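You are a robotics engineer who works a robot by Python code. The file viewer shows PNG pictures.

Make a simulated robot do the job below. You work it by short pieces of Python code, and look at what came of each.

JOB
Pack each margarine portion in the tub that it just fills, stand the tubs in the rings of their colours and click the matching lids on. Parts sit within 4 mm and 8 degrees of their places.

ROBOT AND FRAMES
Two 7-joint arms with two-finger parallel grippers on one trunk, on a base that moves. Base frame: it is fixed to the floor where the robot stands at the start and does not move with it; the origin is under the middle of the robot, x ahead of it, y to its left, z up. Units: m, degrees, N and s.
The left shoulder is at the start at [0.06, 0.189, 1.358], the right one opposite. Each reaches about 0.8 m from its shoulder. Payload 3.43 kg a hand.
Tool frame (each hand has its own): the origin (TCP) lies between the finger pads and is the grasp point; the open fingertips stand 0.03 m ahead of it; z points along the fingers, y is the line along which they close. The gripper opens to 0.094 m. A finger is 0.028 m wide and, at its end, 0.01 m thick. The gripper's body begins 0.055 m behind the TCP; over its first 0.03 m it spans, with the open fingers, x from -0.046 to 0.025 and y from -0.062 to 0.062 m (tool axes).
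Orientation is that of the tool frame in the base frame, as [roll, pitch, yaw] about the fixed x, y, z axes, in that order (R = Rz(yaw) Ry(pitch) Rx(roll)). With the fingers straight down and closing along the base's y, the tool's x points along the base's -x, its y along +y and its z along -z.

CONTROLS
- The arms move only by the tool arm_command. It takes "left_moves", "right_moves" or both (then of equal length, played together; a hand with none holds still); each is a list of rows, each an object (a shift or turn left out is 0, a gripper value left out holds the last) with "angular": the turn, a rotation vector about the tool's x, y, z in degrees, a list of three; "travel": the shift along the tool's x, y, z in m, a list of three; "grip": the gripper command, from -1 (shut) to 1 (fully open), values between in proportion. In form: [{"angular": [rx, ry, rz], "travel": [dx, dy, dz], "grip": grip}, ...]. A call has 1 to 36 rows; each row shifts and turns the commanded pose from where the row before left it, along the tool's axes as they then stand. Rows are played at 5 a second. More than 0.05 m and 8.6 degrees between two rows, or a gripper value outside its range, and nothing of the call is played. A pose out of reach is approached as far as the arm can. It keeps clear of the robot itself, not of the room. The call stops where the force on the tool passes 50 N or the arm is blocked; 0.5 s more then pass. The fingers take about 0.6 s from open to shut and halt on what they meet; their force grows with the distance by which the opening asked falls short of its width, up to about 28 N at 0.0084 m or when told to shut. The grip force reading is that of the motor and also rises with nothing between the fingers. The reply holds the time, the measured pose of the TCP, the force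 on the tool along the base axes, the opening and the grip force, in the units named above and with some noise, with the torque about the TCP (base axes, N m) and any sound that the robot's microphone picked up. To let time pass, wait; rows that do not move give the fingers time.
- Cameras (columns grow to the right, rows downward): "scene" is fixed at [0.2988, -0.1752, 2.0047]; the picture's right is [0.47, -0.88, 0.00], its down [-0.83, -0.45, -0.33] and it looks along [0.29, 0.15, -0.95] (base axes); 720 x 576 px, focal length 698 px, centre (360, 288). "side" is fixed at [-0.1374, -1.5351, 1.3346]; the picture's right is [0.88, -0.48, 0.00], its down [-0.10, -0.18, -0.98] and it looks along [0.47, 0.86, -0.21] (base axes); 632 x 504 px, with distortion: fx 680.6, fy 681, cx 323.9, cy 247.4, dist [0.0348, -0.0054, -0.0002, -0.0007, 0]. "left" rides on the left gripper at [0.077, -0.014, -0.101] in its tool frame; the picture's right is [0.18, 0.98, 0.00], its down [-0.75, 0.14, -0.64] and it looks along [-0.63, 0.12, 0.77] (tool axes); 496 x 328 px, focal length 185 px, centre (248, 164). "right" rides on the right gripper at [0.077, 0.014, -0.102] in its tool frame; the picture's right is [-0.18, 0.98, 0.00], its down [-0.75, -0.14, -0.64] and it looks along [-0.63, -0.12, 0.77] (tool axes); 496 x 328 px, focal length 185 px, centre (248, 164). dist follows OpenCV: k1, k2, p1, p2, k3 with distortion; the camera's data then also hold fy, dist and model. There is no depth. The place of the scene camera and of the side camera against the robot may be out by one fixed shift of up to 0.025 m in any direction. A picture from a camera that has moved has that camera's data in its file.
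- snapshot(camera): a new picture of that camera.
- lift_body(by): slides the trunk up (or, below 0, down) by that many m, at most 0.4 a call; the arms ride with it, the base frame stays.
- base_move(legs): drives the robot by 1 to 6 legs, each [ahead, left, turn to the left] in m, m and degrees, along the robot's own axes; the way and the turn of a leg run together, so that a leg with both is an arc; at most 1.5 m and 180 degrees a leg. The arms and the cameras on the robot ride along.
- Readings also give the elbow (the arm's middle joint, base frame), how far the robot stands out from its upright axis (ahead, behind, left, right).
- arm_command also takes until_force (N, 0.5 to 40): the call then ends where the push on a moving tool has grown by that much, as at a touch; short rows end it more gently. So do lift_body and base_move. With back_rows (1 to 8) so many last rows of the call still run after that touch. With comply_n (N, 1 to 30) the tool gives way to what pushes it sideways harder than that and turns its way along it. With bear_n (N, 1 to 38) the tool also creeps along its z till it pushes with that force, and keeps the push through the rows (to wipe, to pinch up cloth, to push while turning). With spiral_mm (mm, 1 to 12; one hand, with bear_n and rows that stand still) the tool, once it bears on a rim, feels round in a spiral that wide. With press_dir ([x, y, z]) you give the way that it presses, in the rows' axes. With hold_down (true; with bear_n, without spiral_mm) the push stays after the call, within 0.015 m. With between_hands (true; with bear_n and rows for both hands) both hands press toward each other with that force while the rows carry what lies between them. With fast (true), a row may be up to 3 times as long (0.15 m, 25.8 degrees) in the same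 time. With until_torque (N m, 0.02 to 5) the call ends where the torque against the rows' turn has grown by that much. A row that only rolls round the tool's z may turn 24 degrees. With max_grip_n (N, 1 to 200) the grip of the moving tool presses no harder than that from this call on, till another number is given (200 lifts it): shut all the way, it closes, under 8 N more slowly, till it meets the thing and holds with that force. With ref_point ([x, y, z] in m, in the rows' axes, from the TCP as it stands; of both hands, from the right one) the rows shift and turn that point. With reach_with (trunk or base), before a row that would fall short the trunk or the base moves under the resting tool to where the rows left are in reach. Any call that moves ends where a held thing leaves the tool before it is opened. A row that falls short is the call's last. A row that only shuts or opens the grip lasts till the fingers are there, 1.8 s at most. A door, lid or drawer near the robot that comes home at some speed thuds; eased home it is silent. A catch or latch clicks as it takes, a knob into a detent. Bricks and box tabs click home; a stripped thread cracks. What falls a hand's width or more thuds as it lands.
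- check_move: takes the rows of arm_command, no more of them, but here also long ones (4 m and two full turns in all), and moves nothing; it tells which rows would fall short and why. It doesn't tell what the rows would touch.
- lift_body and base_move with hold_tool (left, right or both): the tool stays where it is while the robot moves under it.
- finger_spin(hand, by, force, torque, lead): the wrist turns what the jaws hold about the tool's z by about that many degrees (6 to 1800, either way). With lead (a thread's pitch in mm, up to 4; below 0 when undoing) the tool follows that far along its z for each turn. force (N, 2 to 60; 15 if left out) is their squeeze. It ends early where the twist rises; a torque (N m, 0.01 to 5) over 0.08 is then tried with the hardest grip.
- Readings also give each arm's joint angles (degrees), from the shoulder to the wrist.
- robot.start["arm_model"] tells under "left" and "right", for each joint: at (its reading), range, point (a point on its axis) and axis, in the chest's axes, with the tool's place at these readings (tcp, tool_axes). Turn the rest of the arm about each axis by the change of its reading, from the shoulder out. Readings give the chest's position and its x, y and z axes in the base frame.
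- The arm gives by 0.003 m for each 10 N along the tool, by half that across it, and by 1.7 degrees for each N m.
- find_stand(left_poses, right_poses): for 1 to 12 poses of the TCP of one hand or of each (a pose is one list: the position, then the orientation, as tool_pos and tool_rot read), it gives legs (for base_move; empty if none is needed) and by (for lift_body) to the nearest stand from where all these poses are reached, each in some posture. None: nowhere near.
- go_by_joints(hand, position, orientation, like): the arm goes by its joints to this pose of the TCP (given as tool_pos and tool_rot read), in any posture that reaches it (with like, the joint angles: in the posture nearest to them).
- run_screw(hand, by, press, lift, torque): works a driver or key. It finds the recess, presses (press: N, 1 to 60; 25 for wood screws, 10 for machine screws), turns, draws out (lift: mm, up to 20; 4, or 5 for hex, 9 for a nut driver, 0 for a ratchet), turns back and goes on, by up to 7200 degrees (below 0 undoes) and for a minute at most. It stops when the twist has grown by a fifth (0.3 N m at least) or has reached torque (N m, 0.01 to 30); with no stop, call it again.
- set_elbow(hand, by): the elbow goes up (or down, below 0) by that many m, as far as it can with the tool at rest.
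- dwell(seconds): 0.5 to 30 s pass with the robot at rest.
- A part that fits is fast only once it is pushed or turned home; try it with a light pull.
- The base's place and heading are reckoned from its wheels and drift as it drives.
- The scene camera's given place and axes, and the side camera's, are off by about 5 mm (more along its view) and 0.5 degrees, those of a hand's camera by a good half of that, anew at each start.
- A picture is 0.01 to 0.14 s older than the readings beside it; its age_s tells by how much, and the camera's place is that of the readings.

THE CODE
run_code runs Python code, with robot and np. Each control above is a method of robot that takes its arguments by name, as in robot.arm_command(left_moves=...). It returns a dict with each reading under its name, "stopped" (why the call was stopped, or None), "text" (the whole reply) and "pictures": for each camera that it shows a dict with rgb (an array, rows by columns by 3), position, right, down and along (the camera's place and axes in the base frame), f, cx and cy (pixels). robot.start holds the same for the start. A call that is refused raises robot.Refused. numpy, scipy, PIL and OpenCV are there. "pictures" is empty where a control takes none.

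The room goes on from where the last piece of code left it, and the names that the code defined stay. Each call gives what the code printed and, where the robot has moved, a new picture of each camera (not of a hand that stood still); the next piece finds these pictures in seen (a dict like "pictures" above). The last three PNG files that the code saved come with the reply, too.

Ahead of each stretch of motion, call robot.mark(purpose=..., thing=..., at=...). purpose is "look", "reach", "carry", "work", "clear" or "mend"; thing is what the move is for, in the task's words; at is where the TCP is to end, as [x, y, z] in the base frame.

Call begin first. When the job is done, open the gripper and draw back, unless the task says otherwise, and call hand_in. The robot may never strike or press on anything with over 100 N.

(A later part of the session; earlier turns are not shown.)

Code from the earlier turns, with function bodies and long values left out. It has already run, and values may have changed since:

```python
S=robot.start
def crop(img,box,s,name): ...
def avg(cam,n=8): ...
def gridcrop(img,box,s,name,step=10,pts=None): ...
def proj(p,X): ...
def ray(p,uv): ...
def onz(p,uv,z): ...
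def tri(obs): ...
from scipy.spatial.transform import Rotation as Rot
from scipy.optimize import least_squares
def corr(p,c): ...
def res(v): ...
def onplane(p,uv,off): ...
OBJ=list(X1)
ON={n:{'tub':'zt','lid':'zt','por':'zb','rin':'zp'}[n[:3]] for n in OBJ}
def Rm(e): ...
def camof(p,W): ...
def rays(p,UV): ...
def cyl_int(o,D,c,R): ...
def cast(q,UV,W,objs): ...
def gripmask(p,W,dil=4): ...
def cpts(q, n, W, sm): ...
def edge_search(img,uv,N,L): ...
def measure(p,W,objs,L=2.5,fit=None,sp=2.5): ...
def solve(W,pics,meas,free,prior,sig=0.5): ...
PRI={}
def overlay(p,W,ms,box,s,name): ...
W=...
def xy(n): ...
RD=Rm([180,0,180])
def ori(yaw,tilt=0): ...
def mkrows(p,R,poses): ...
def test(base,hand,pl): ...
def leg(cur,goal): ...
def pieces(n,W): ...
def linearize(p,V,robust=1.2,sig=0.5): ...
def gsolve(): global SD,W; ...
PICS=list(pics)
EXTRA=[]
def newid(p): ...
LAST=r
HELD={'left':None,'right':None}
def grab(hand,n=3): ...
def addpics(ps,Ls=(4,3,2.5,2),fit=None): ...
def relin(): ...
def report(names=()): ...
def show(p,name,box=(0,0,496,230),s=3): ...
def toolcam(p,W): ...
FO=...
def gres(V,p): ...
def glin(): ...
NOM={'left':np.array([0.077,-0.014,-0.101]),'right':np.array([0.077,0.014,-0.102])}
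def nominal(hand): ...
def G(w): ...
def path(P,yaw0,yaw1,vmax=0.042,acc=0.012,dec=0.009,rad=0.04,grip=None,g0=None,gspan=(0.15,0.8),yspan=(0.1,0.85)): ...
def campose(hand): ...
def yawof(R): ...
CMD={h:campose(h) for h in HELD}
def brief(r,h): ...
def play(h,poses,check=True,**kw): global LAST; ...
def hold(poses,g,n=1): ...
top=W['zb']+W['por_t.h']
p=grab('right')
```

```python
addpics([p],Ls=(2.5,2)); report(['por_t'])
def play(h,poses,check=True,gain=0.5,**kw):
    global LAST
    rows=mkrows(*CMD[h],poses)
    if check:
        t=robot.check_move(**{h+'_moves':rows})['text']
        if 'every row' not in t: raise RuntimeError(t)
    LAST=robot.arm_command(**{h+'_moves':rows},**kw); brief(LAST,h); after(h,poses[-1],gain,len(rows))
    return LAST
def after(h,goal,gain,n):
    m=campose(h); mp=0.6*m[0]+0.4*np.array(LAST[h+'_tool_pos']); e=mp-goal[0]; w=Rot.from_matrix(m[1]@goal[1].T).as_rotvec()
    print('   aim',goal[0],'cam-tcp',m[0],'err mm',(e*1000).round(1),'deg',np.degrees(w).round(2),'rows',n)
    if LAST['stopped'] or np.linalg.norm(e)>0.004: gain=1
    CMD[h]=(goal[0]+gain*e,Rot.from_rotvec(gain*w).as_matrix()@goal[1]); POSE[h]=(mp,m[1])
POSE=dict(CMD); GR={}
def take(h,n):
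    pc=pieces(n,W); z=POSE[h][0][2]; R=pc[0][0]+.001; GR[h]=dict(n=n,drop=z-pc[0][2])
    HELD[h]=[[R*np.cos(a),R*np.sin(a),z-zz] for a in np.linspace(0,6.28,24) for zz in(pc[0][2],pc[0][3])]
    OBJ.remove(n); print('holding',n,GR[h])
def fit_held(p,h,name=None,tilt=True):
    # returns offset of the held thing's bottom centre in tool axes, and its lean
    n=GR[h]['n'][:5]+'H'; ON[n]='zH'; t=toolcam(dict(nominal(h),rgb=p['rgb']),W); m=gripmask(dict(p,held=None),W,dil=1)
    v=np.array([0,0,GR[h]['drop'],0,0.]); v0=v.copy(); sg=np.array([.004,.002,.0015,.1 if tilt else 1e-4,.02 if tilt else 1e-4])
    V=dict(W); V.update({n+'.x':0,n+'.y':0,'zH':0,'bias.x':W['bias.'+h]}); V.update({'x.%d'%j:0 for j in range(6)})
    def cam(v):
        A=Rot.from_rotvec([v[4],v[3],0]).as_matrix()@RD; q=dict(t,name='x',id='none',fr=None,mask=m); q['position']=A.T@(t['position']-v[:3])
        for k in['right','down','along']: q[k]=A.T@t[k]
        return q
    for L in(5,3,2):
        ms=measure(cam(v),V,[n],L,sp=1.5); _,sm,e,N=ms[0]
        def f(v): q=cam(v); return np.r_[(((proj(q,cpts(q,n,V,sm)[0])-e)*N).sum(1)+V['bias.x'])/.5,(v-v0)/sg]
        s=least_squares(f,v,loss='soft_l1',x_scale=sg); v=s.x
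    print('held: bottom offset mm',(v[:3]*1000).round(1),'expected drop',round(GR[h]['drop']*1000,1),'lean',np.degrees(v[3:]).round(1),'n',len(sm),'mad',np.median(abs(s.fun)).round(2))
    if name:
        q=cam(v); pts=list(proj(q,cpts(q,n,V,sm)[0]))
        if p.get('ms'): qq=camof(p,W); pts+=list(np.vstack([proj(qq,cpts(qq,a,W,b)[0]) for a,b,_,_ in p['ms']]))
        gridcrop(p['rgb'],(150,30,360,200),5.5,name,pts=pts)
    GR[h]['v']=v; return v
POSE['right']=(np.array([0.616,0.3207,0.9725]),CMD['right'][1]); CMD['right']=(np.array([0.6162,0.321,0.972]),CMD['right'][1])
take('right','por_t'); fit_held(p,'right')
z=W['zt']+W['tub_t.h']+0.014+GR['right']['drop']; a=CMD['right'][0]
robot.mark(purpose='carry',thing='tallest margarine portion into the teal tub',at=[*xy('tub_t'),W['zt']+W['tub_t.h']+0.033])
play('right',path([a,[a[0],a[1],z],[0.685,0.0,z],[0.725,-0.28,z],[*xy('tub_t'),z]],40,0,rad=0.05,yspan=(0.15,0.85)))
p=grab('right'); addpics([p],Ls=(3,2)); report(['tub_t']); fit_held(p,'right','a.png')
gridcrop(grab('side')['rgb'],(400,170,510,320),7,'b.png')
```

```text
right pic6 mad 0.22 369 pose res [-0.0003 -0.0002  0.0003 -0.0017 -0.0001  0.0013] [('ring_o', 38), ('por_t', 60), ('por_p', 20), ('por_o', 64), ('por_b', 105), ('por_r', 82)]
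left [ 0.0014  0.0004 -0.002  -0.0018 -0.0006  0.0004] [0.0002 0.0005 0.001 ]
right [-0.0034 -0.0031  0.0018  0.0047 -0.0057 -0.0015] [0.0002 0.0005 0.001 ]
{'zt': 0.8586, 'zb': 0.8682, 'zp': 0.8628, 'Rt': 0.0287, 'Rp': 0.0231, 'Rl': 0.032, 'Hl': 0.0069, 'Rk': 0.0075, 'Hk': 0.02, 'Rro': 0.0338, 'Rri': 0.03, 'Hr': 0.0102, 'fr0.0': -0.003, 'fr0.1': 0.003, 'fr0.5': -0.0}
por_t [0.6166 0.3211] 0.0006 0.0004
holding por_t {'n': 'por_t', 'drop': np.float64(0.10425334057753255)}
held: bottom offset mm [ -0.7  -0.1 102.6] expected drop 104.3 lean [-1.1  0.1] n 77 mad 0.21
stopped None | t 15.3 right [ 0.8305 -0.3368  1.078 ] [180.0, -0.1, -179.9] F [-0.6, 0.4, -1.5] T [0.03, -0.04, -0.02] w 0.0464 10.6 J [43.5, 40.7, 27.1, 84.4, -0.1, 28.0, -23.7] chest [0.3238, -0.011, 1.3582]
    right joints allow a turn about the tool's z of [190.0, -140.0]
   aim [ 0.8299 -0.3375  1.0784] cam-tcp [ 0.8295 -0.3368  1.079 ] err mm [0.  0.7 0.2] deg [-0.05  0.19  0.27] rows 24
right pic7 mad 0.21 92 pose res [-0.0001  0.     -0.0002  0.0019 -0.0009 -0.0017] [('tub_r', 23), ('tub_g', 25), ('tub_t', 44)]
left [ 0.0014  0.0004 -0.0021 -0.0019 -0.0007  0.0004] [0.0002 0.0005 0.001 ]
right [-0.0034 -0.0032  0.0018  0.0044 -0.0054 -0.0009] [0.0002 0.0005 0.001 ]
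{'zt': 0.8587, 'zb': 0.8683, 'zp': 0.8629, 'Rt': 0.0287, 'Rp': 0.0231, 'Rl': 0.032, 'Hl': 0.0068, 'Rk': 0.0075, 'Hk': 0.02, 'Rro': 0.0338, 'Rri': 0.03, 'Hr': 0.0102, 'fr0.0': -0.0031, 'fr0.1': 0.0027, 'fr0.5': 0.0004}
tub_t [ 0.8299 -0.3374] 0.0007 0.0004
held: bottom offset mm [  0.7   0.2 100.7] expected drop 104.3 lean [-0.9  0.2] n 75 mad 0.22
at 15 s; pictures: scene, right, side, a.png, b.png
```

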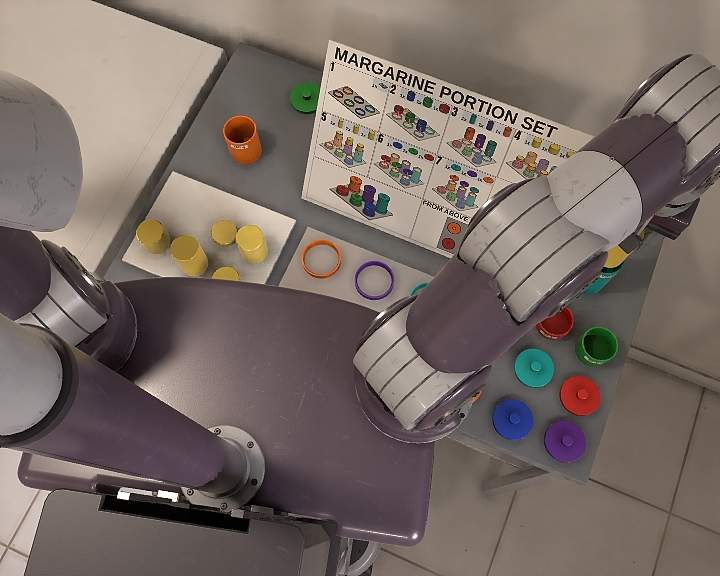

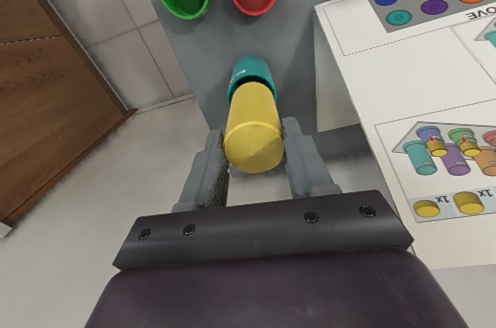

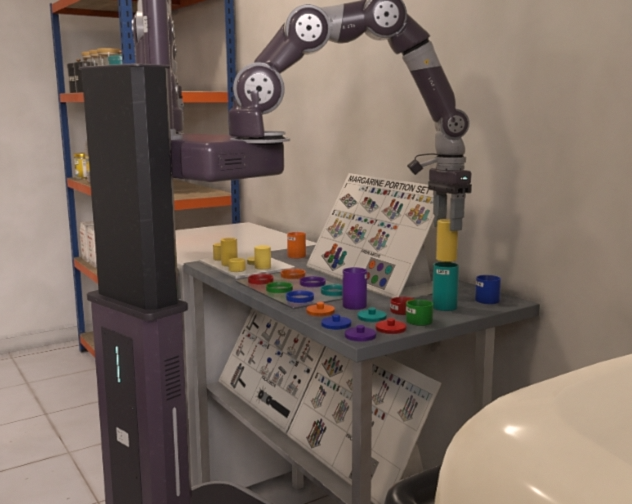

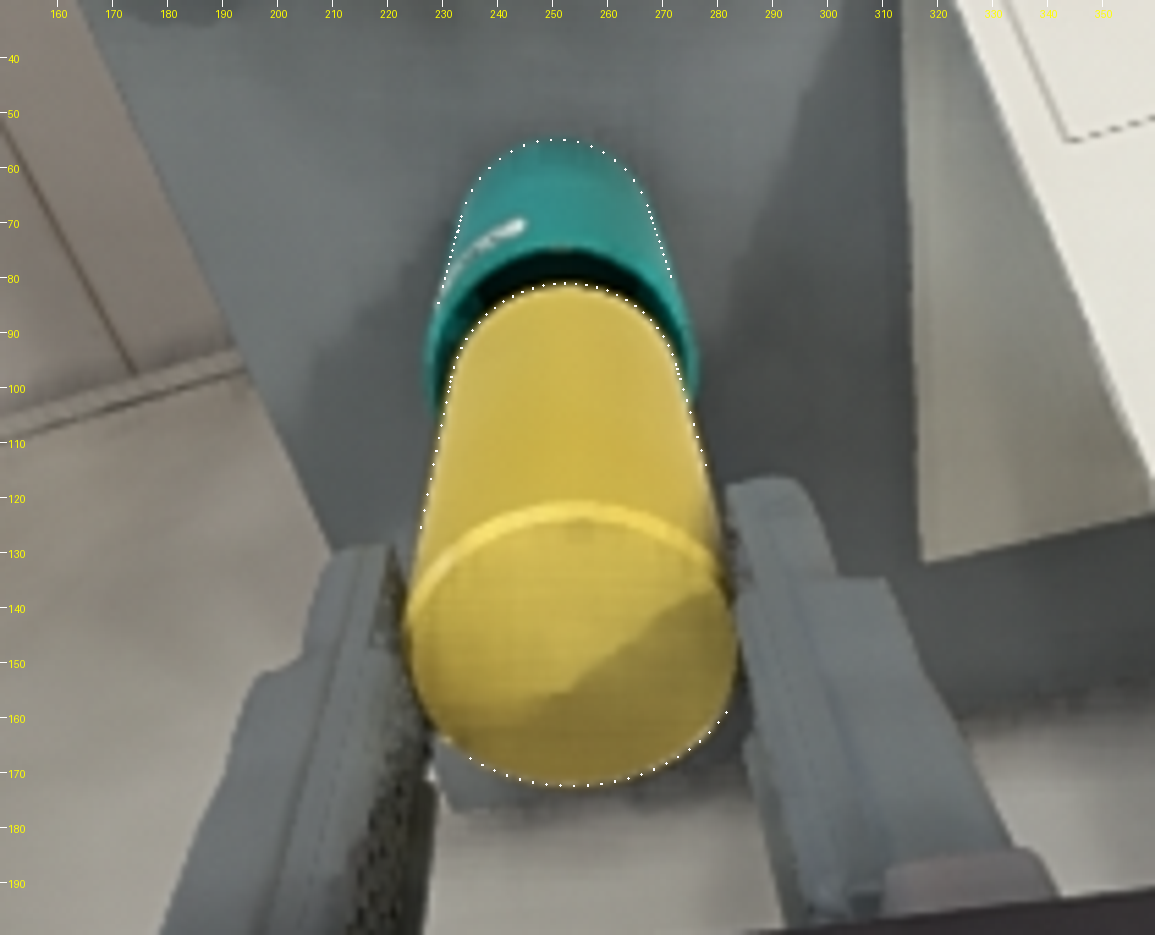

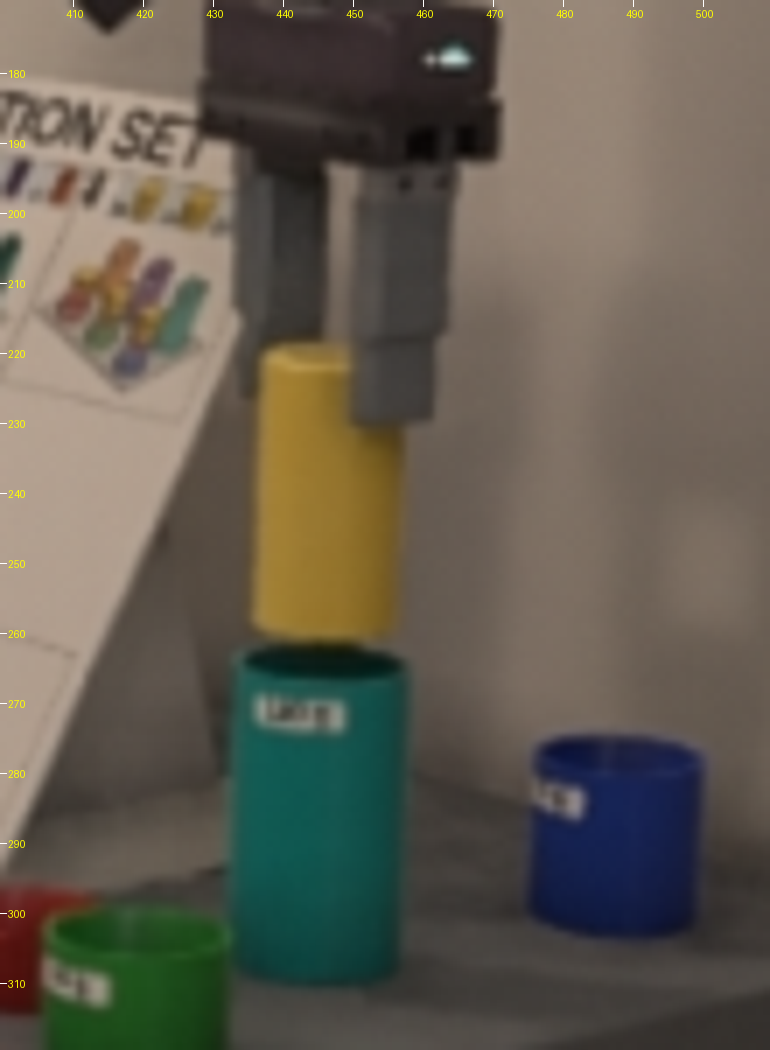

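```python
rim=W['zt']+W['tub_t.h']; print(rim)
play('right',path([CMD['right'][0],[*xy('tub_t'),rim+0.0325]],0,0,vmax=0.02),until_force=5)
gridcrop(grab('side')['rgb'],(400,200,510,320),7,'b.png')
```

```text
0.9602594079945792
stopped None | t 19.3 right [ 0.8312 -0.3373  0.993 ] [180.0, -0.1, -179.9] F [-0.4, 0.1, -1.6] T [-0.03, 0.0, 0.02] w 0.0464 11.4 J [43.6, 53.8, 28.7, 75.9, 0.0, 21.6, -23.9] chest [0.3237, -0.011, 1.3583]
    right joints allow a turn about the tool's z of [190.0, -140.0]
   aim [ 0.8299 -0.3374  0.9928] cam-tcp [ 0.8305 -0.3366  0.9934] err mm [0.8 0.5 0.5] deg [0.15 0.17 0.17] rows 7
at 19 s; pictures: scene, right, side, b.png
```

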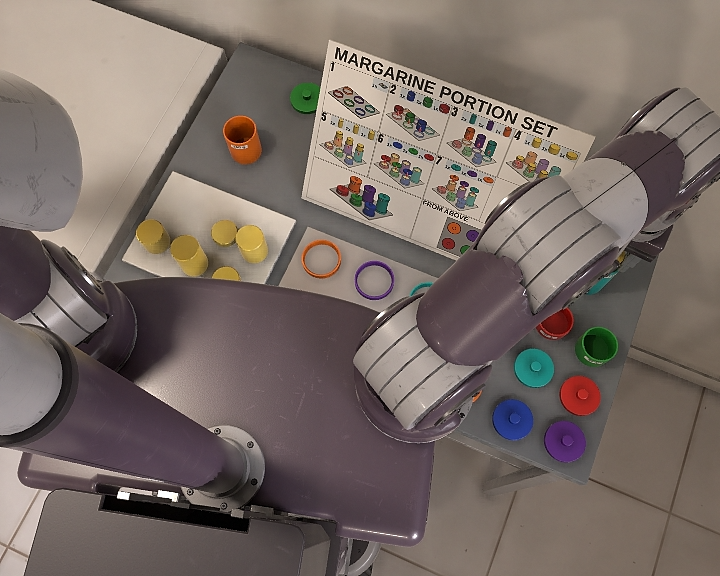

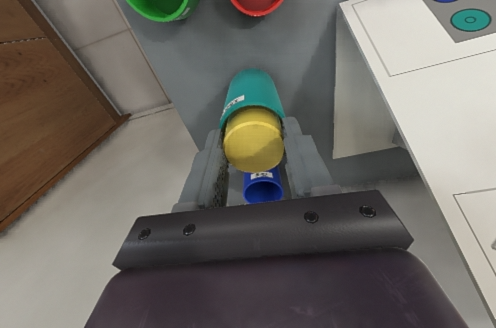

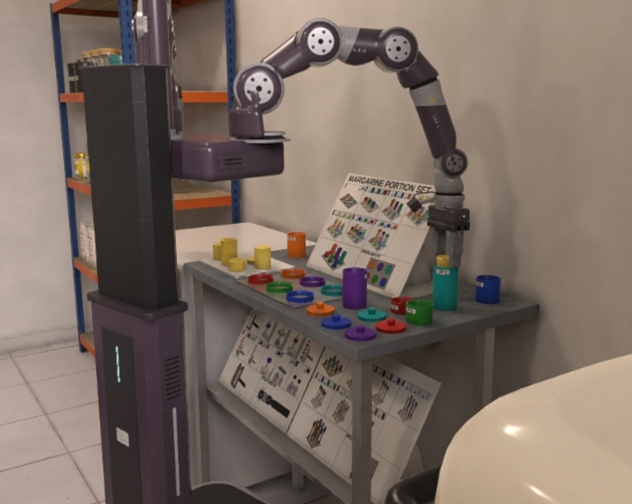

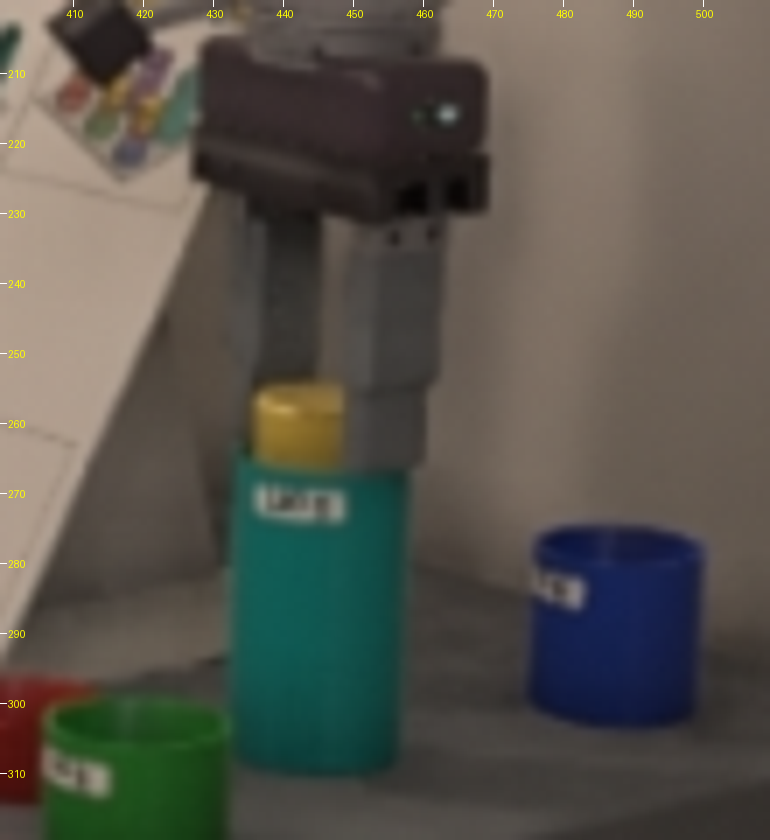

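```python
p=grab('right'); addpics([p],Ls=(3,2))
def grip(h,g,**kw):
    global LAST
    LAST=robot.arm_command(**{h+'_moves':[{'grip':g}]},**kw); brief(LAST,h); after(h,CMD[h],0.3,1)
def renew(n,pos=None,on=None,sg=0.003):
    k=1
    while n[:5]+str(k)+'.x' in W: k+=1
    m=n[:5]+str(k); pos=xy(n) if pos is None else pos
    for a,v in zip('xy',pos): W[m+'.'+a]=float(v); PRI[m+'.'+a]=(float(v),sg)
    ON[m]=on or ON[n]
    if n in OBJ: OBJ.remove(n)
    OBJ.append(m); return m
def cur(n): return [o for o in OBJ if o.startswith(n)][0]
robot.mark(purpose='clear',thing='tallest margarine portion',at=CMD['right'][0].tolist())
grip('right',G(0.066)); HELD['right']=None; renew('tub_t')
p=grab('right'); addpics([p],Ls=(3,2)); print(xy('tub_t'),xy('tub_t1')); gridcrop(p['rgb'],(150,50,360,210),5,'a.png')
top=W['zb']+W['por_p.h']; a=CMD['right'][0]; e=[*xy('por_p'),top+0.017]
robot.mark(purpose='reach',thing='margarine portion for the purple tub',at=e)
play('right',path([a,[a[0]-.01,a[1],1.025],[0.715,-0.29,1.03],[0.675,0.0,1.03],[e[0],e[1],1.025],e],0,40,rad=0.04))
p=grab('right'); addpics([p],Ls=(3,2)); report(['por_p']); show(p,'b.png')
```

```text
right pic8 mad 0.12 88 pose res [-0.0001 -0.0002  0.     -0.0009 -0.0001 -0.0008] [('tub_r', 17), ('tub_g', 32), ('tub_t', 22), ('tub_b', 17)]
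stopped None | t 19.8 right [ 0.8309 -0.3368  0.9932] [180.0, -0.2, -179.9] F [-0.1, -0.2, -0.9] T [-0.02, 0.01, 0.01] w 0.0661 0.0 J [43.5, 53.7, 28.8, 76.0, -0.1, 21.7, -23.8] chest [0.3235, -0.0109, 1.3583]
    left_mean force [0.25, 0.0, -0.19]
    right_mean force [-0.1, 0.09, -0.56]
    right joints allow a turn about the tool's z of [190.0, -140.0]
   aim [ 0.8303 -0.3372  0.993 ] cam-tcp [ 0.8303 -0.3363  0.9936] err mm [0.2 0.7 0.4] deg [0.03 0.13 0.07] rows 1
right pic9 mad 0.17 165 pose res [-0.     -0.0002 -0.0004 -0.0007  0.0002 -0.0007] [('tub_r', 17), ('tub_g', 32), ('tub_b', 33), ('tub_t1', 83)]
[ 0.8301 -0.3371] [ 0.83  -0.337]
stopped None | t 25.3 right [0.5325 0.2762 0.9584] [-179.9, 0.1, -140.3] F [0.2, -0.2, -0.1] T [-0.01, 0.02, 0.0] w 0.0661 0.0 J [-58.9, 69.0, 14.6, 72.9, -0.2, 23.3, 39.2] chest [0.3231, -0.008, 1.3575]
    right joints allow a turn about the tool's z of [130.0, -210.0]
   aim [0.5307 0.2752 0.9589] cam-tcp [0.5328 0.2757 0.9578] err mm [ 2.   0.8 -0.8] deg [-0.07 -0.08 -0.21] rows 23
right pic10 mad 0.19 461 pose res [-0.      0.0002  0.0001 -0.0008  0.0015 -0.0007] [('ring_r', 58), ('ring_o', 139), ('por_p', 92), ('por_o', 75), ('por_g', 97)]
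left [ 0.0014  0.0004 -0.0019 -0.0019 -0.0007  0.0004] [0.0002 0.0005 0.0009]
right [-0.0034 -0.0031  0.002   0.0049 -0.0053 -0.0008] [0.0002 0.0005 0.0009]
{'zt': 0.8588, 'zb': 0.8684, 'zp': 0.8628, 'Rt': 0.0288, 'Rp': 0.0232, 'Rl': 0.032, 'Hl': 0.0068, 'Rk': 0.0075, 'Hk': 0.02, 'Rro': 0.0338, 'Rri': 0.03, 'Hr': 0.0104, 'fr0.0': -0.0029, 'fr0.1': 0.003, 'fr0.5': 0.0005}
por_p [0.5306 0.2751] 0.0005 0.0004
at 25 s; pictures: scene, right, side, a.png, b.png
```

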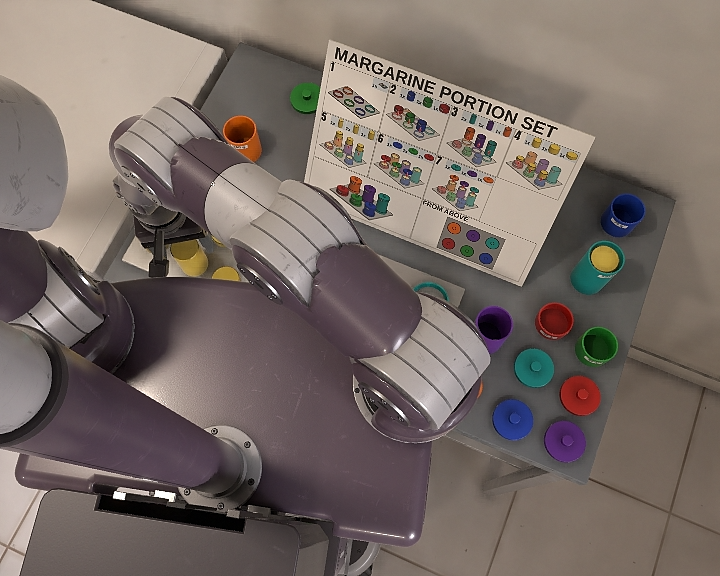

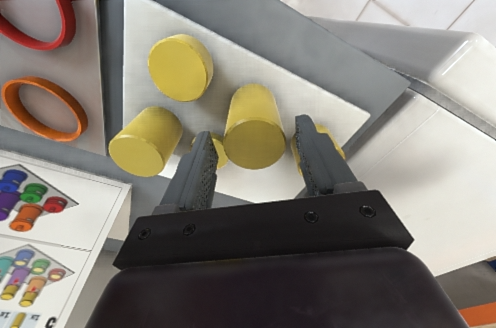

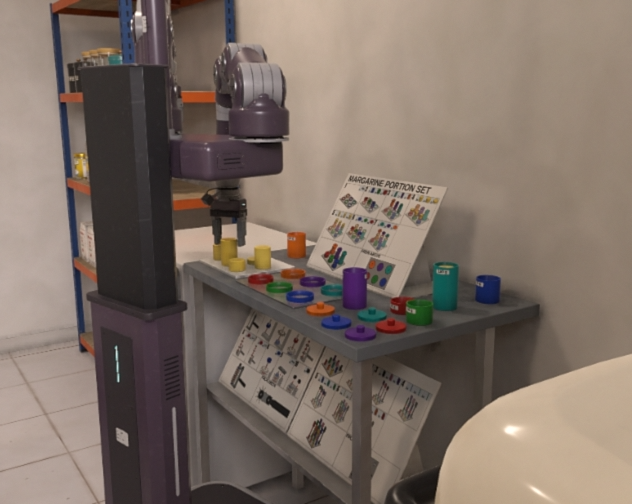

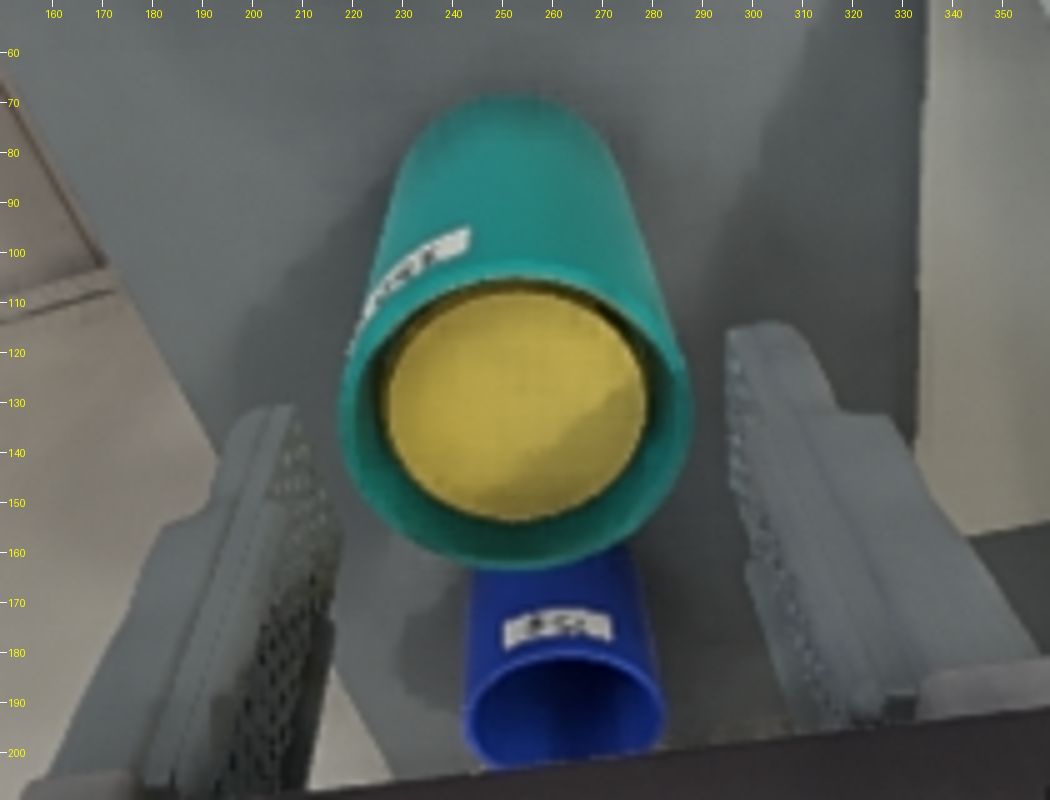

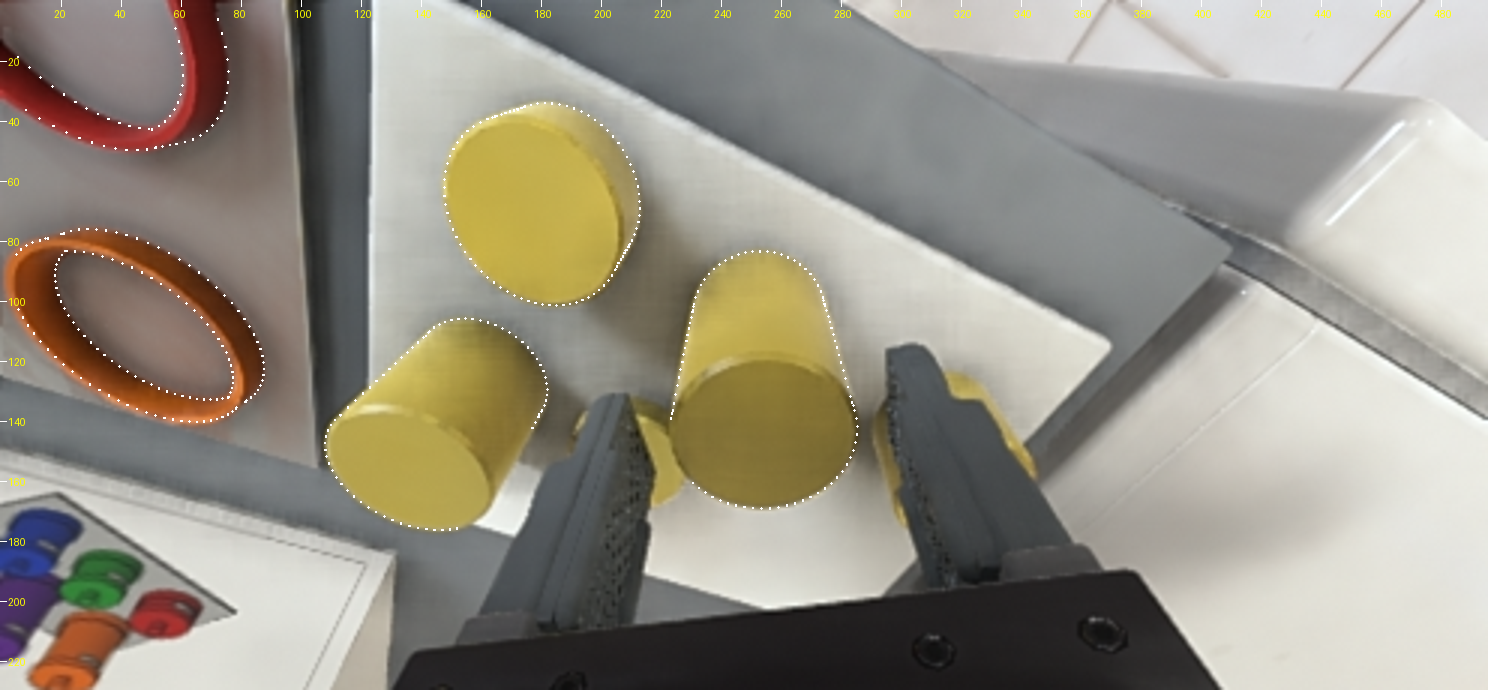

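```python
def close_on(h,n,z,yaw,force):
    e=np.array([*xy(n),z]); d=e-POSE[h][0]; c=CMD[h][0]+d*0.85
    CMD[h]=(e-d*0.85,CMD[h][1])
    if np.linalg.norm(d)>0.0008: play(h,[(e,ori(yaw),None),(e,ori(yaw),-1)],max_grip_n=force)
    else: grip(h,-1,max_grip_n=force)
    take(h,n)
close_on('right','por_p',W['zb']+W['por_p.h']+0.017,40,12)
z=W['zt']+W['tub_p.h']+0.014+GR['right']['drop']; a=CMD['right'][0]
robot.mark(purpose='carry',thing='margarine portion into the purple tub',at=[*xy('tub_p'),W['zt']+W['tub_p.h']+0.033])
play('right',path([a,[a[0],a[1],z],[0.655,-0.02,z],[*xy('tub_p'),z]],40,5,rad=0.05,yspan=(0.15,0.85)))
p=grab('right'); addpics([p],Ls=(3,2)); report(['tub_p']); fit_held(p,'right','a.png')
gridcrop(grab('side')['rgb'],(310,190,420,320),7,'b.png')
```

```text
stopped None | t 27.0 right [0.5315 0.2753 0.9592] [-179.9, 0.4, -139.9] F [-0.5, -0.1, -0.9] T [0.0, 0.01, 0.02] w 0.0462 10.5 J [-59.0, 68.4, 14.9, 73.5, -0.4, 22.8, 39.1] chest [0.323, -0.008, 1.3575]
    right joints allow a turn about the tool's z of [130.0, -210.0]
   aim [0.5306 0.2751 0.9588] cam-tcp [0.5299 0.2757 0.9601] err mm [-0.1  0.5  1. ] deg [ 0.22 -0.17  0.19] rows 2
holding por_p {'n': 'por_p', 'drop': np.float64(0.09133832429340083)}
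stopped None | t 31.3 right [ 0.6519 -0.2278  1.0511] [-179.9, -0.3, -175.1] F [0.0, 0.5, -1.2] T [0.02, 0.02, 0.0] w 0.0461 10.7 J [36.0, 31.0, 34.9, 126.6, 0.6, -12.4, -21.6] chest [0.3247, -0.0094, 1.3584]
    right joints allow a turn about the tool's z of [190.0, -150.0]
   aim [ 0.6516 -0.2259  1.0498] cam-tcp [ 0.6517 -0.2273  1.0502] err mm [ 0.2 -1.6  0.8] deg [-0.1   0.23 -0.1 ] rows 19
right pic11 mad 0.2 763 pose res [-0.0003  0.0002  0.     -0.0001 -0.0008  0.0017] [('ring_b', 54), ('ring_t', 137), ('ring_p', 141), ('ring_o', 70), ('lid_o', 32), ('lid_b', 34), ('lid_p', 42), ('lid_t', 68), ('lid_r', 65), ('tub_p', 44), ('tub_r', 19), ('tub_g', 57)]
left [ 0.0014  0.0003 -0.0021 -0.002  -0.0006  0.0001] [0.0002 0.0005 0.0009]
right [-0.0034 -0.0032  0.0018  0.0039 -0.0052 -0.0012] [0.0002 0.0005 0.0009]
{'zt': 0.8592, 'zb': 0.8687, 'zp': 0.863, 'Rt': 0.0288, 'Rp': 0.0232, 'Rl': 0.0321, 'Hl': 0.0064, 'Rk': 0.0075, 'Hk': 0.0198, 'Rro': 0.0338, 'Rri': 0.0301, 'Hr': 0.0105, 'fr0.0': -0.0029, 'fr0.1': 0.0028, 'fr0.5': 0.0004}
tub_p [ 0.6516 -0.2261] 0.0005 0.0003
held: bottom offset mm [ 2.   0.2 88.2] expected drop 91.3 lean [-0.6  0. ] n 73 mad 0.24
at 31 s; pictures: scene, right, side, a.png, b.png
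```

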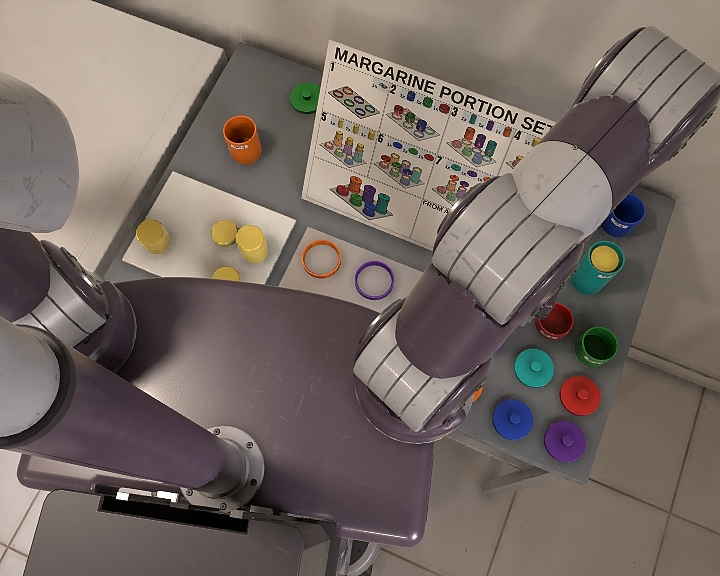

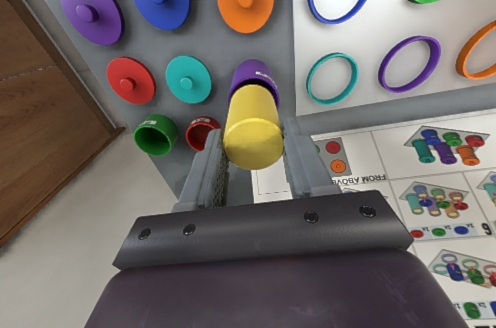

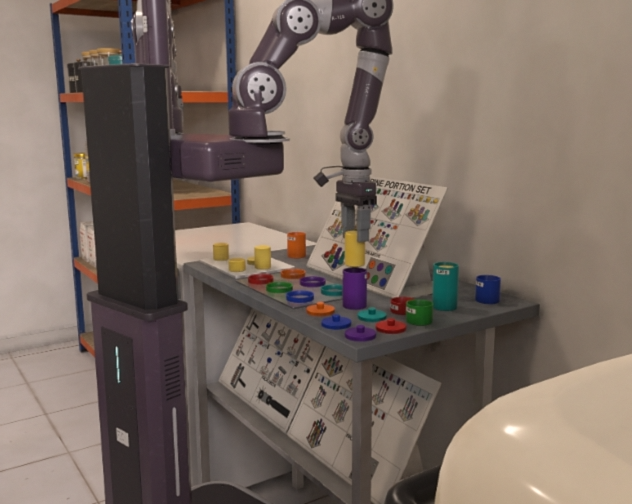

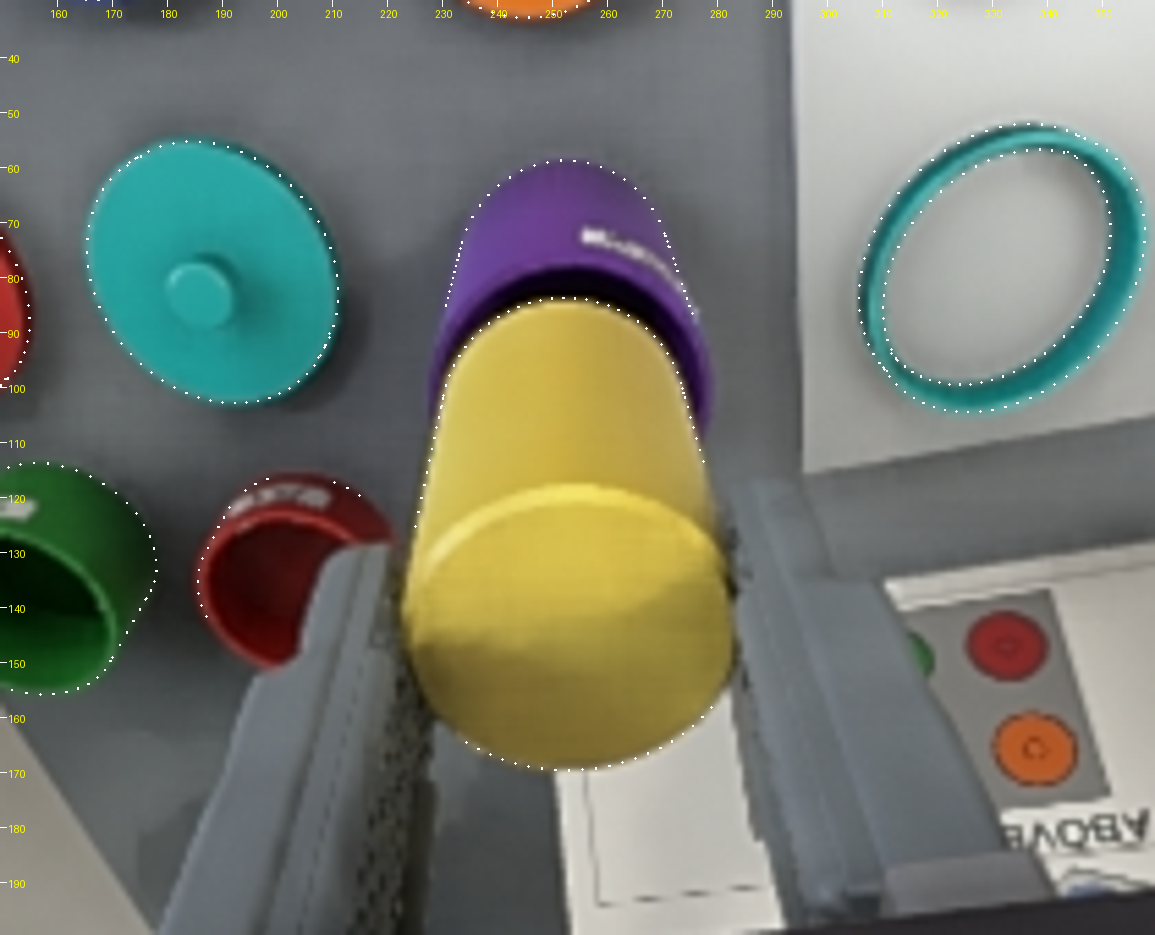

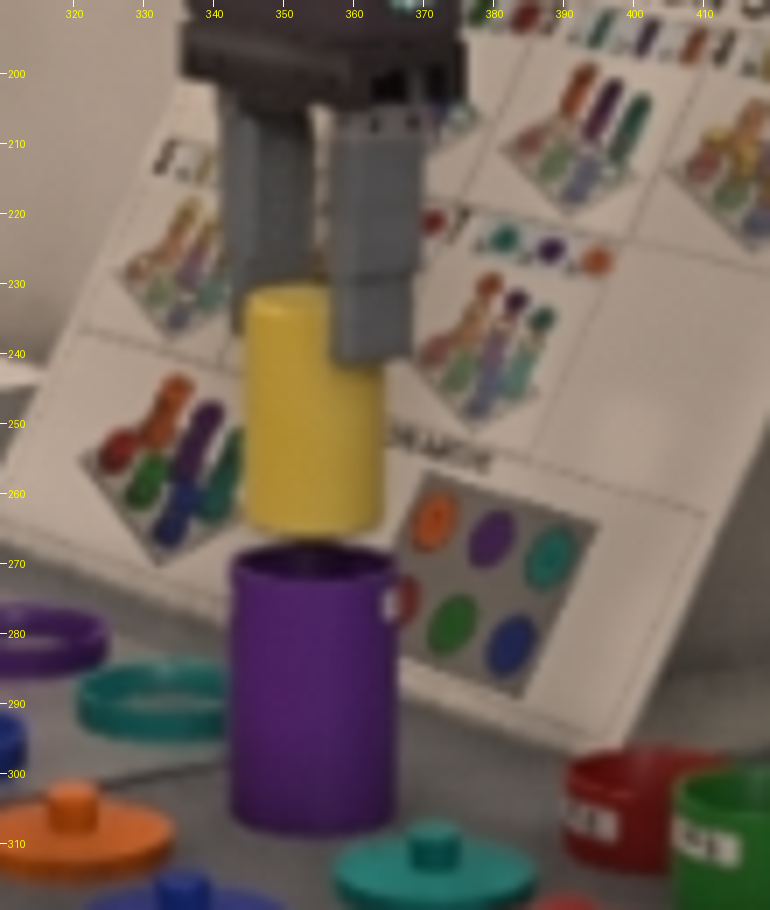

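```python
def pack(h,tub,yaw,off=(0,0)):
    n=cur(tub); rim=W['zt']+W[tub+'.h']; e=xy(n)+off; a=CMD[h][0]
    play(h,path([a,[*e,a[2]-0.012],[*e,rim+0.0325]],yaw,yaw,vmax=0.02),until_force=5)
    if LAST['stopped']: raise RuntimeError('touch')
    robot.mark(purpose='clear',thing='margarine portion',at=CMD[h][0].tolist())
    grip(h,G(0.066)); HELD[h]=None; m=renew(n)
    p=grab(h); addpics([p],Ls=(3,2)); print(xy(n),xy(m)); gridcrop(p['rgb'],(150,50,360,210),4,'a.png')
pack('right','tub_p',5,(0.0007,0.0005))
a=CMD['right'][0]; e=[*xy('por_g'),W['zb']+W['por_g.h']+0.018]
robot.mark(purpose='reach',thing='margarine portion for the green tub',at=e)
play('right',path([a,[a[0],a[1]+.01,1.0],[0.63,0.0,1.0],[e[0],e[1],0.985],e],5,38,rad=0.04))
p=grab('right'); addpics([p],Ls=(3,2)); report(['por_g']); show(p,'b.png',s=2)
```

```text
stopped stopped in row 6 (right hand): the force on the tool changed by as much as was asked; the commanded pose now lies on the row's line, as far along as the tool got | t 35.1 right [ 0.6519 -0.2285  0.9769] [180.0, -0.3, -175.1] F [-0.2, -0.5, -0.5] T [-0.01, 0.0, -0.01] w 0.0461 10.4 J [35.9, 45.1, 39.6, 114.6, 0.2, -19.2, -21.2] chest [0.3248, -0.0095, 1.3584]
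    right joints allow a turn about the tool's z of [190.0, -150.0]
    stopped in row 6 (right hand) the force on the tool changed by as much as was asked; the commanded pose now lies on the row's line, as far along as the tool got
   aim [ 0.6523 -0.2256  0.9772] cam-tcp [ 0.652  -0.2252  0.9785] err mm [-0.3 -0.9  0.7] deg [-0.04  0.24 -0.05] rows 6
Traceback (most recent call last):
  File "code19", line 9, in <module>
    pack('right','tub_p',5,(0.0007,0.0005))
    ~~~~^^^^^^^^^^^^^^^^^^^^^^^^^^^^^^^^^^^
  File "code19", line 5, in pack
    if LAST['stopped']: raise RuntimeError('touch')
                        ^^^^^^^^^^^^^^^^^^^^^^^^^^^
RuntimeError: touch
at 35 s; pictures: scene, right, side
```

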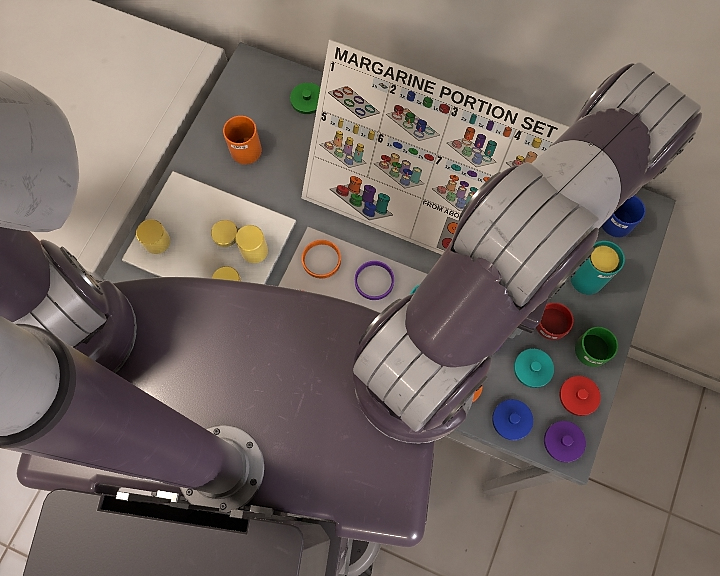

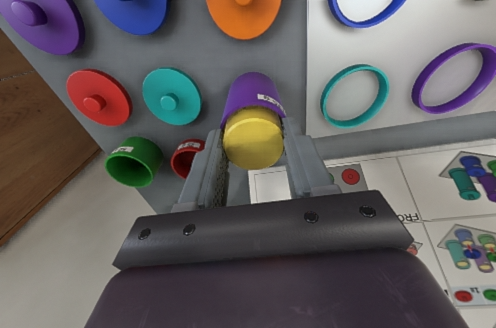

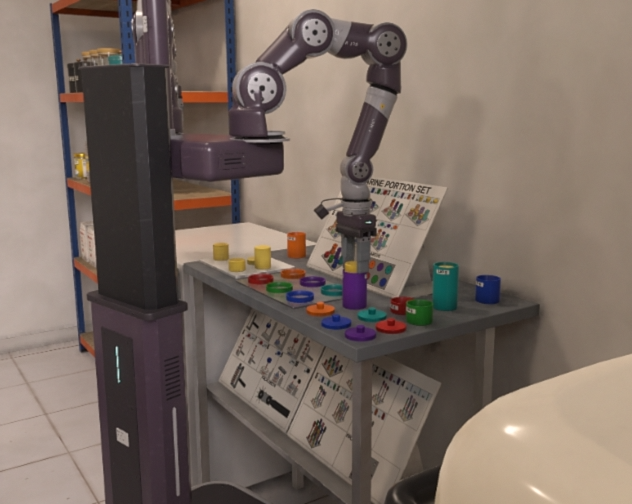

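```python
TIP=0.032
def let_go(h,tub):
    n=cur(tub)
    robot.mark(purpose='clear',thing='margarine portion',at=CMD[h][0].tolist())
    grip(h,G(0.066)); HELD[h]=None; m=renew(n)
    p=grab(h); addpics([p],Ls=(3,2)); print(xy(n),xy(m)); gridcrop(p['rgb'],(150,50,360,210),4,'a.png')
def pack(h,tub,yaw,off=(0,0)):
    n=cur(tub); rim=W['zt']+W[tub+'.h']; e=xy(n)+off; a=CMD[h][0]; ze=rim+TIP+0.002
    play(h,path([a,[*e,max(a[2]-0.012,ze+0.005)],[*e,ze]],yaw,yaw,vmax=0.02),until_force=5)
    if LAST['stopped'] and POSE[h][0][2]>ze+0.002: raise RuntimeError('touch')
    let_go(h,tub)
let_go('right','tub_p')
a=CMD['right'][0]; e=[*xy('por_g'),W['zb']+W['por_g.h']+TIP-0.012]
robot.mark(purpose='reach',thing='margarine portion for the green tub',at=e)
play('right',path([a,[a[0],a[1],1.005],[0.63,0.0,1.0],[e[0],e[1],0.985],e],5,38,rad=0.04))
p=grab('right'); addpics([p],Ls=(3,2)); report(['por_g']); show(p,'b.png',s=2)
```

```text
stopped None | t 36.3 right [ 0.6518 -0.2262  0.9784] [179.9, 0.1, -175.1] F [-0.3, 0.4, -0.4] T [-0.03, 0.01, 0.0] w 0.0662 0.0 J [36.0, 45.2, 40.0, 114.7, -0.6, -20.0, -20.6] chest [0.3248, -0.0094, 1.3584]
    left_mean force [0.08, 0.08, -0.06]
    right_mean force [0.12, 0.05, -0.06]
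    right joints allow a turn about the tool's z of [190.0, -150.0]
   aim [ 0.652  -0.2265  0.9779] cam-tcp [ 0.6505 -0.2261  0.9781] err mm [-1.   0.4  0.4] deg [ 0.21 -0.32 -0.02] rows 1
right pic12 mad 0.24 729 pose res [ 0.0005 -0.0001 -0.0006 -0.0006 -0.0008  0.0016] [('ring_b', 49), ('ring_t', 141), ('ring_p', 132), ('lid_o', 31), ('lid_b', 33), ('lid_p', 36), ('lid_t', 81), ('lid_r', 72), ('tub_g', 64), ('tub_p1', 90)]
[ 0.6515 -0.2261] [ 0.6504 -0.2285]
stopped None | t 41.2 right [0.5247 0.2043 0.9158] [-179.9, 0.1, -142.1] F [-0.5, 0.9, 0.1] T [0.0, 0.02, 0.0] w 0.0662 0.0 J [-57.9, 81.7, -6.1, 99.1, -0.2, 5.2, 40.0] chest [0.3232, -0.0075, 1.3599]
    right joints allow a turn about the tool's z of [130.0, -220.0]
   aim [0.5254 0.2031 0.917 ] cam-tcp [0.5246 0.2042 0.916 ] err mm [-0.8  1.1 -1.1] deg [-0.08  0.02 -0.05] rows 17
right pic13 mad 0.26 449 pose res [ 0.0004  0.0005 -0.     -0.001   0.0013  0.0002] [('ring_r', 142), ('ring_p', 32), ('ring_o', 144), ('por_o', 17), ('por_g', 88), ('por_r', 26)]
left [ 0.0014  0.0004 -0.0019 -0.0019 -0.0008  0.0001] [0.0002 0.0005 0.0009]
right [-0.0034 -0.0031  0.0021  0.0045 -0.0051 -0.0014] [0.0002 0.0005 0.0009]
{'zt': 0.8592, 'zb': 0.8686, 'zp': 0.8627, 'Rt': 0.0288, 'Rp': 0.0232, 'Rl': 0.0322, 'Hl': 0.0065, 'Rk': 0.0076, 'Hk': 0.0199, 'Rro': 0.0339, 'Rri': 0.0301, 'Hr': 0.0108, 'fr0.0': -0.0031, 'fr0.1': 0.0028, 'fr0.5': 0.0004}
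por_g [0.5255 0.203 ] 0.0005 0.0003
at 41 s; pictures: scene, right, side, a.png, b.png
```

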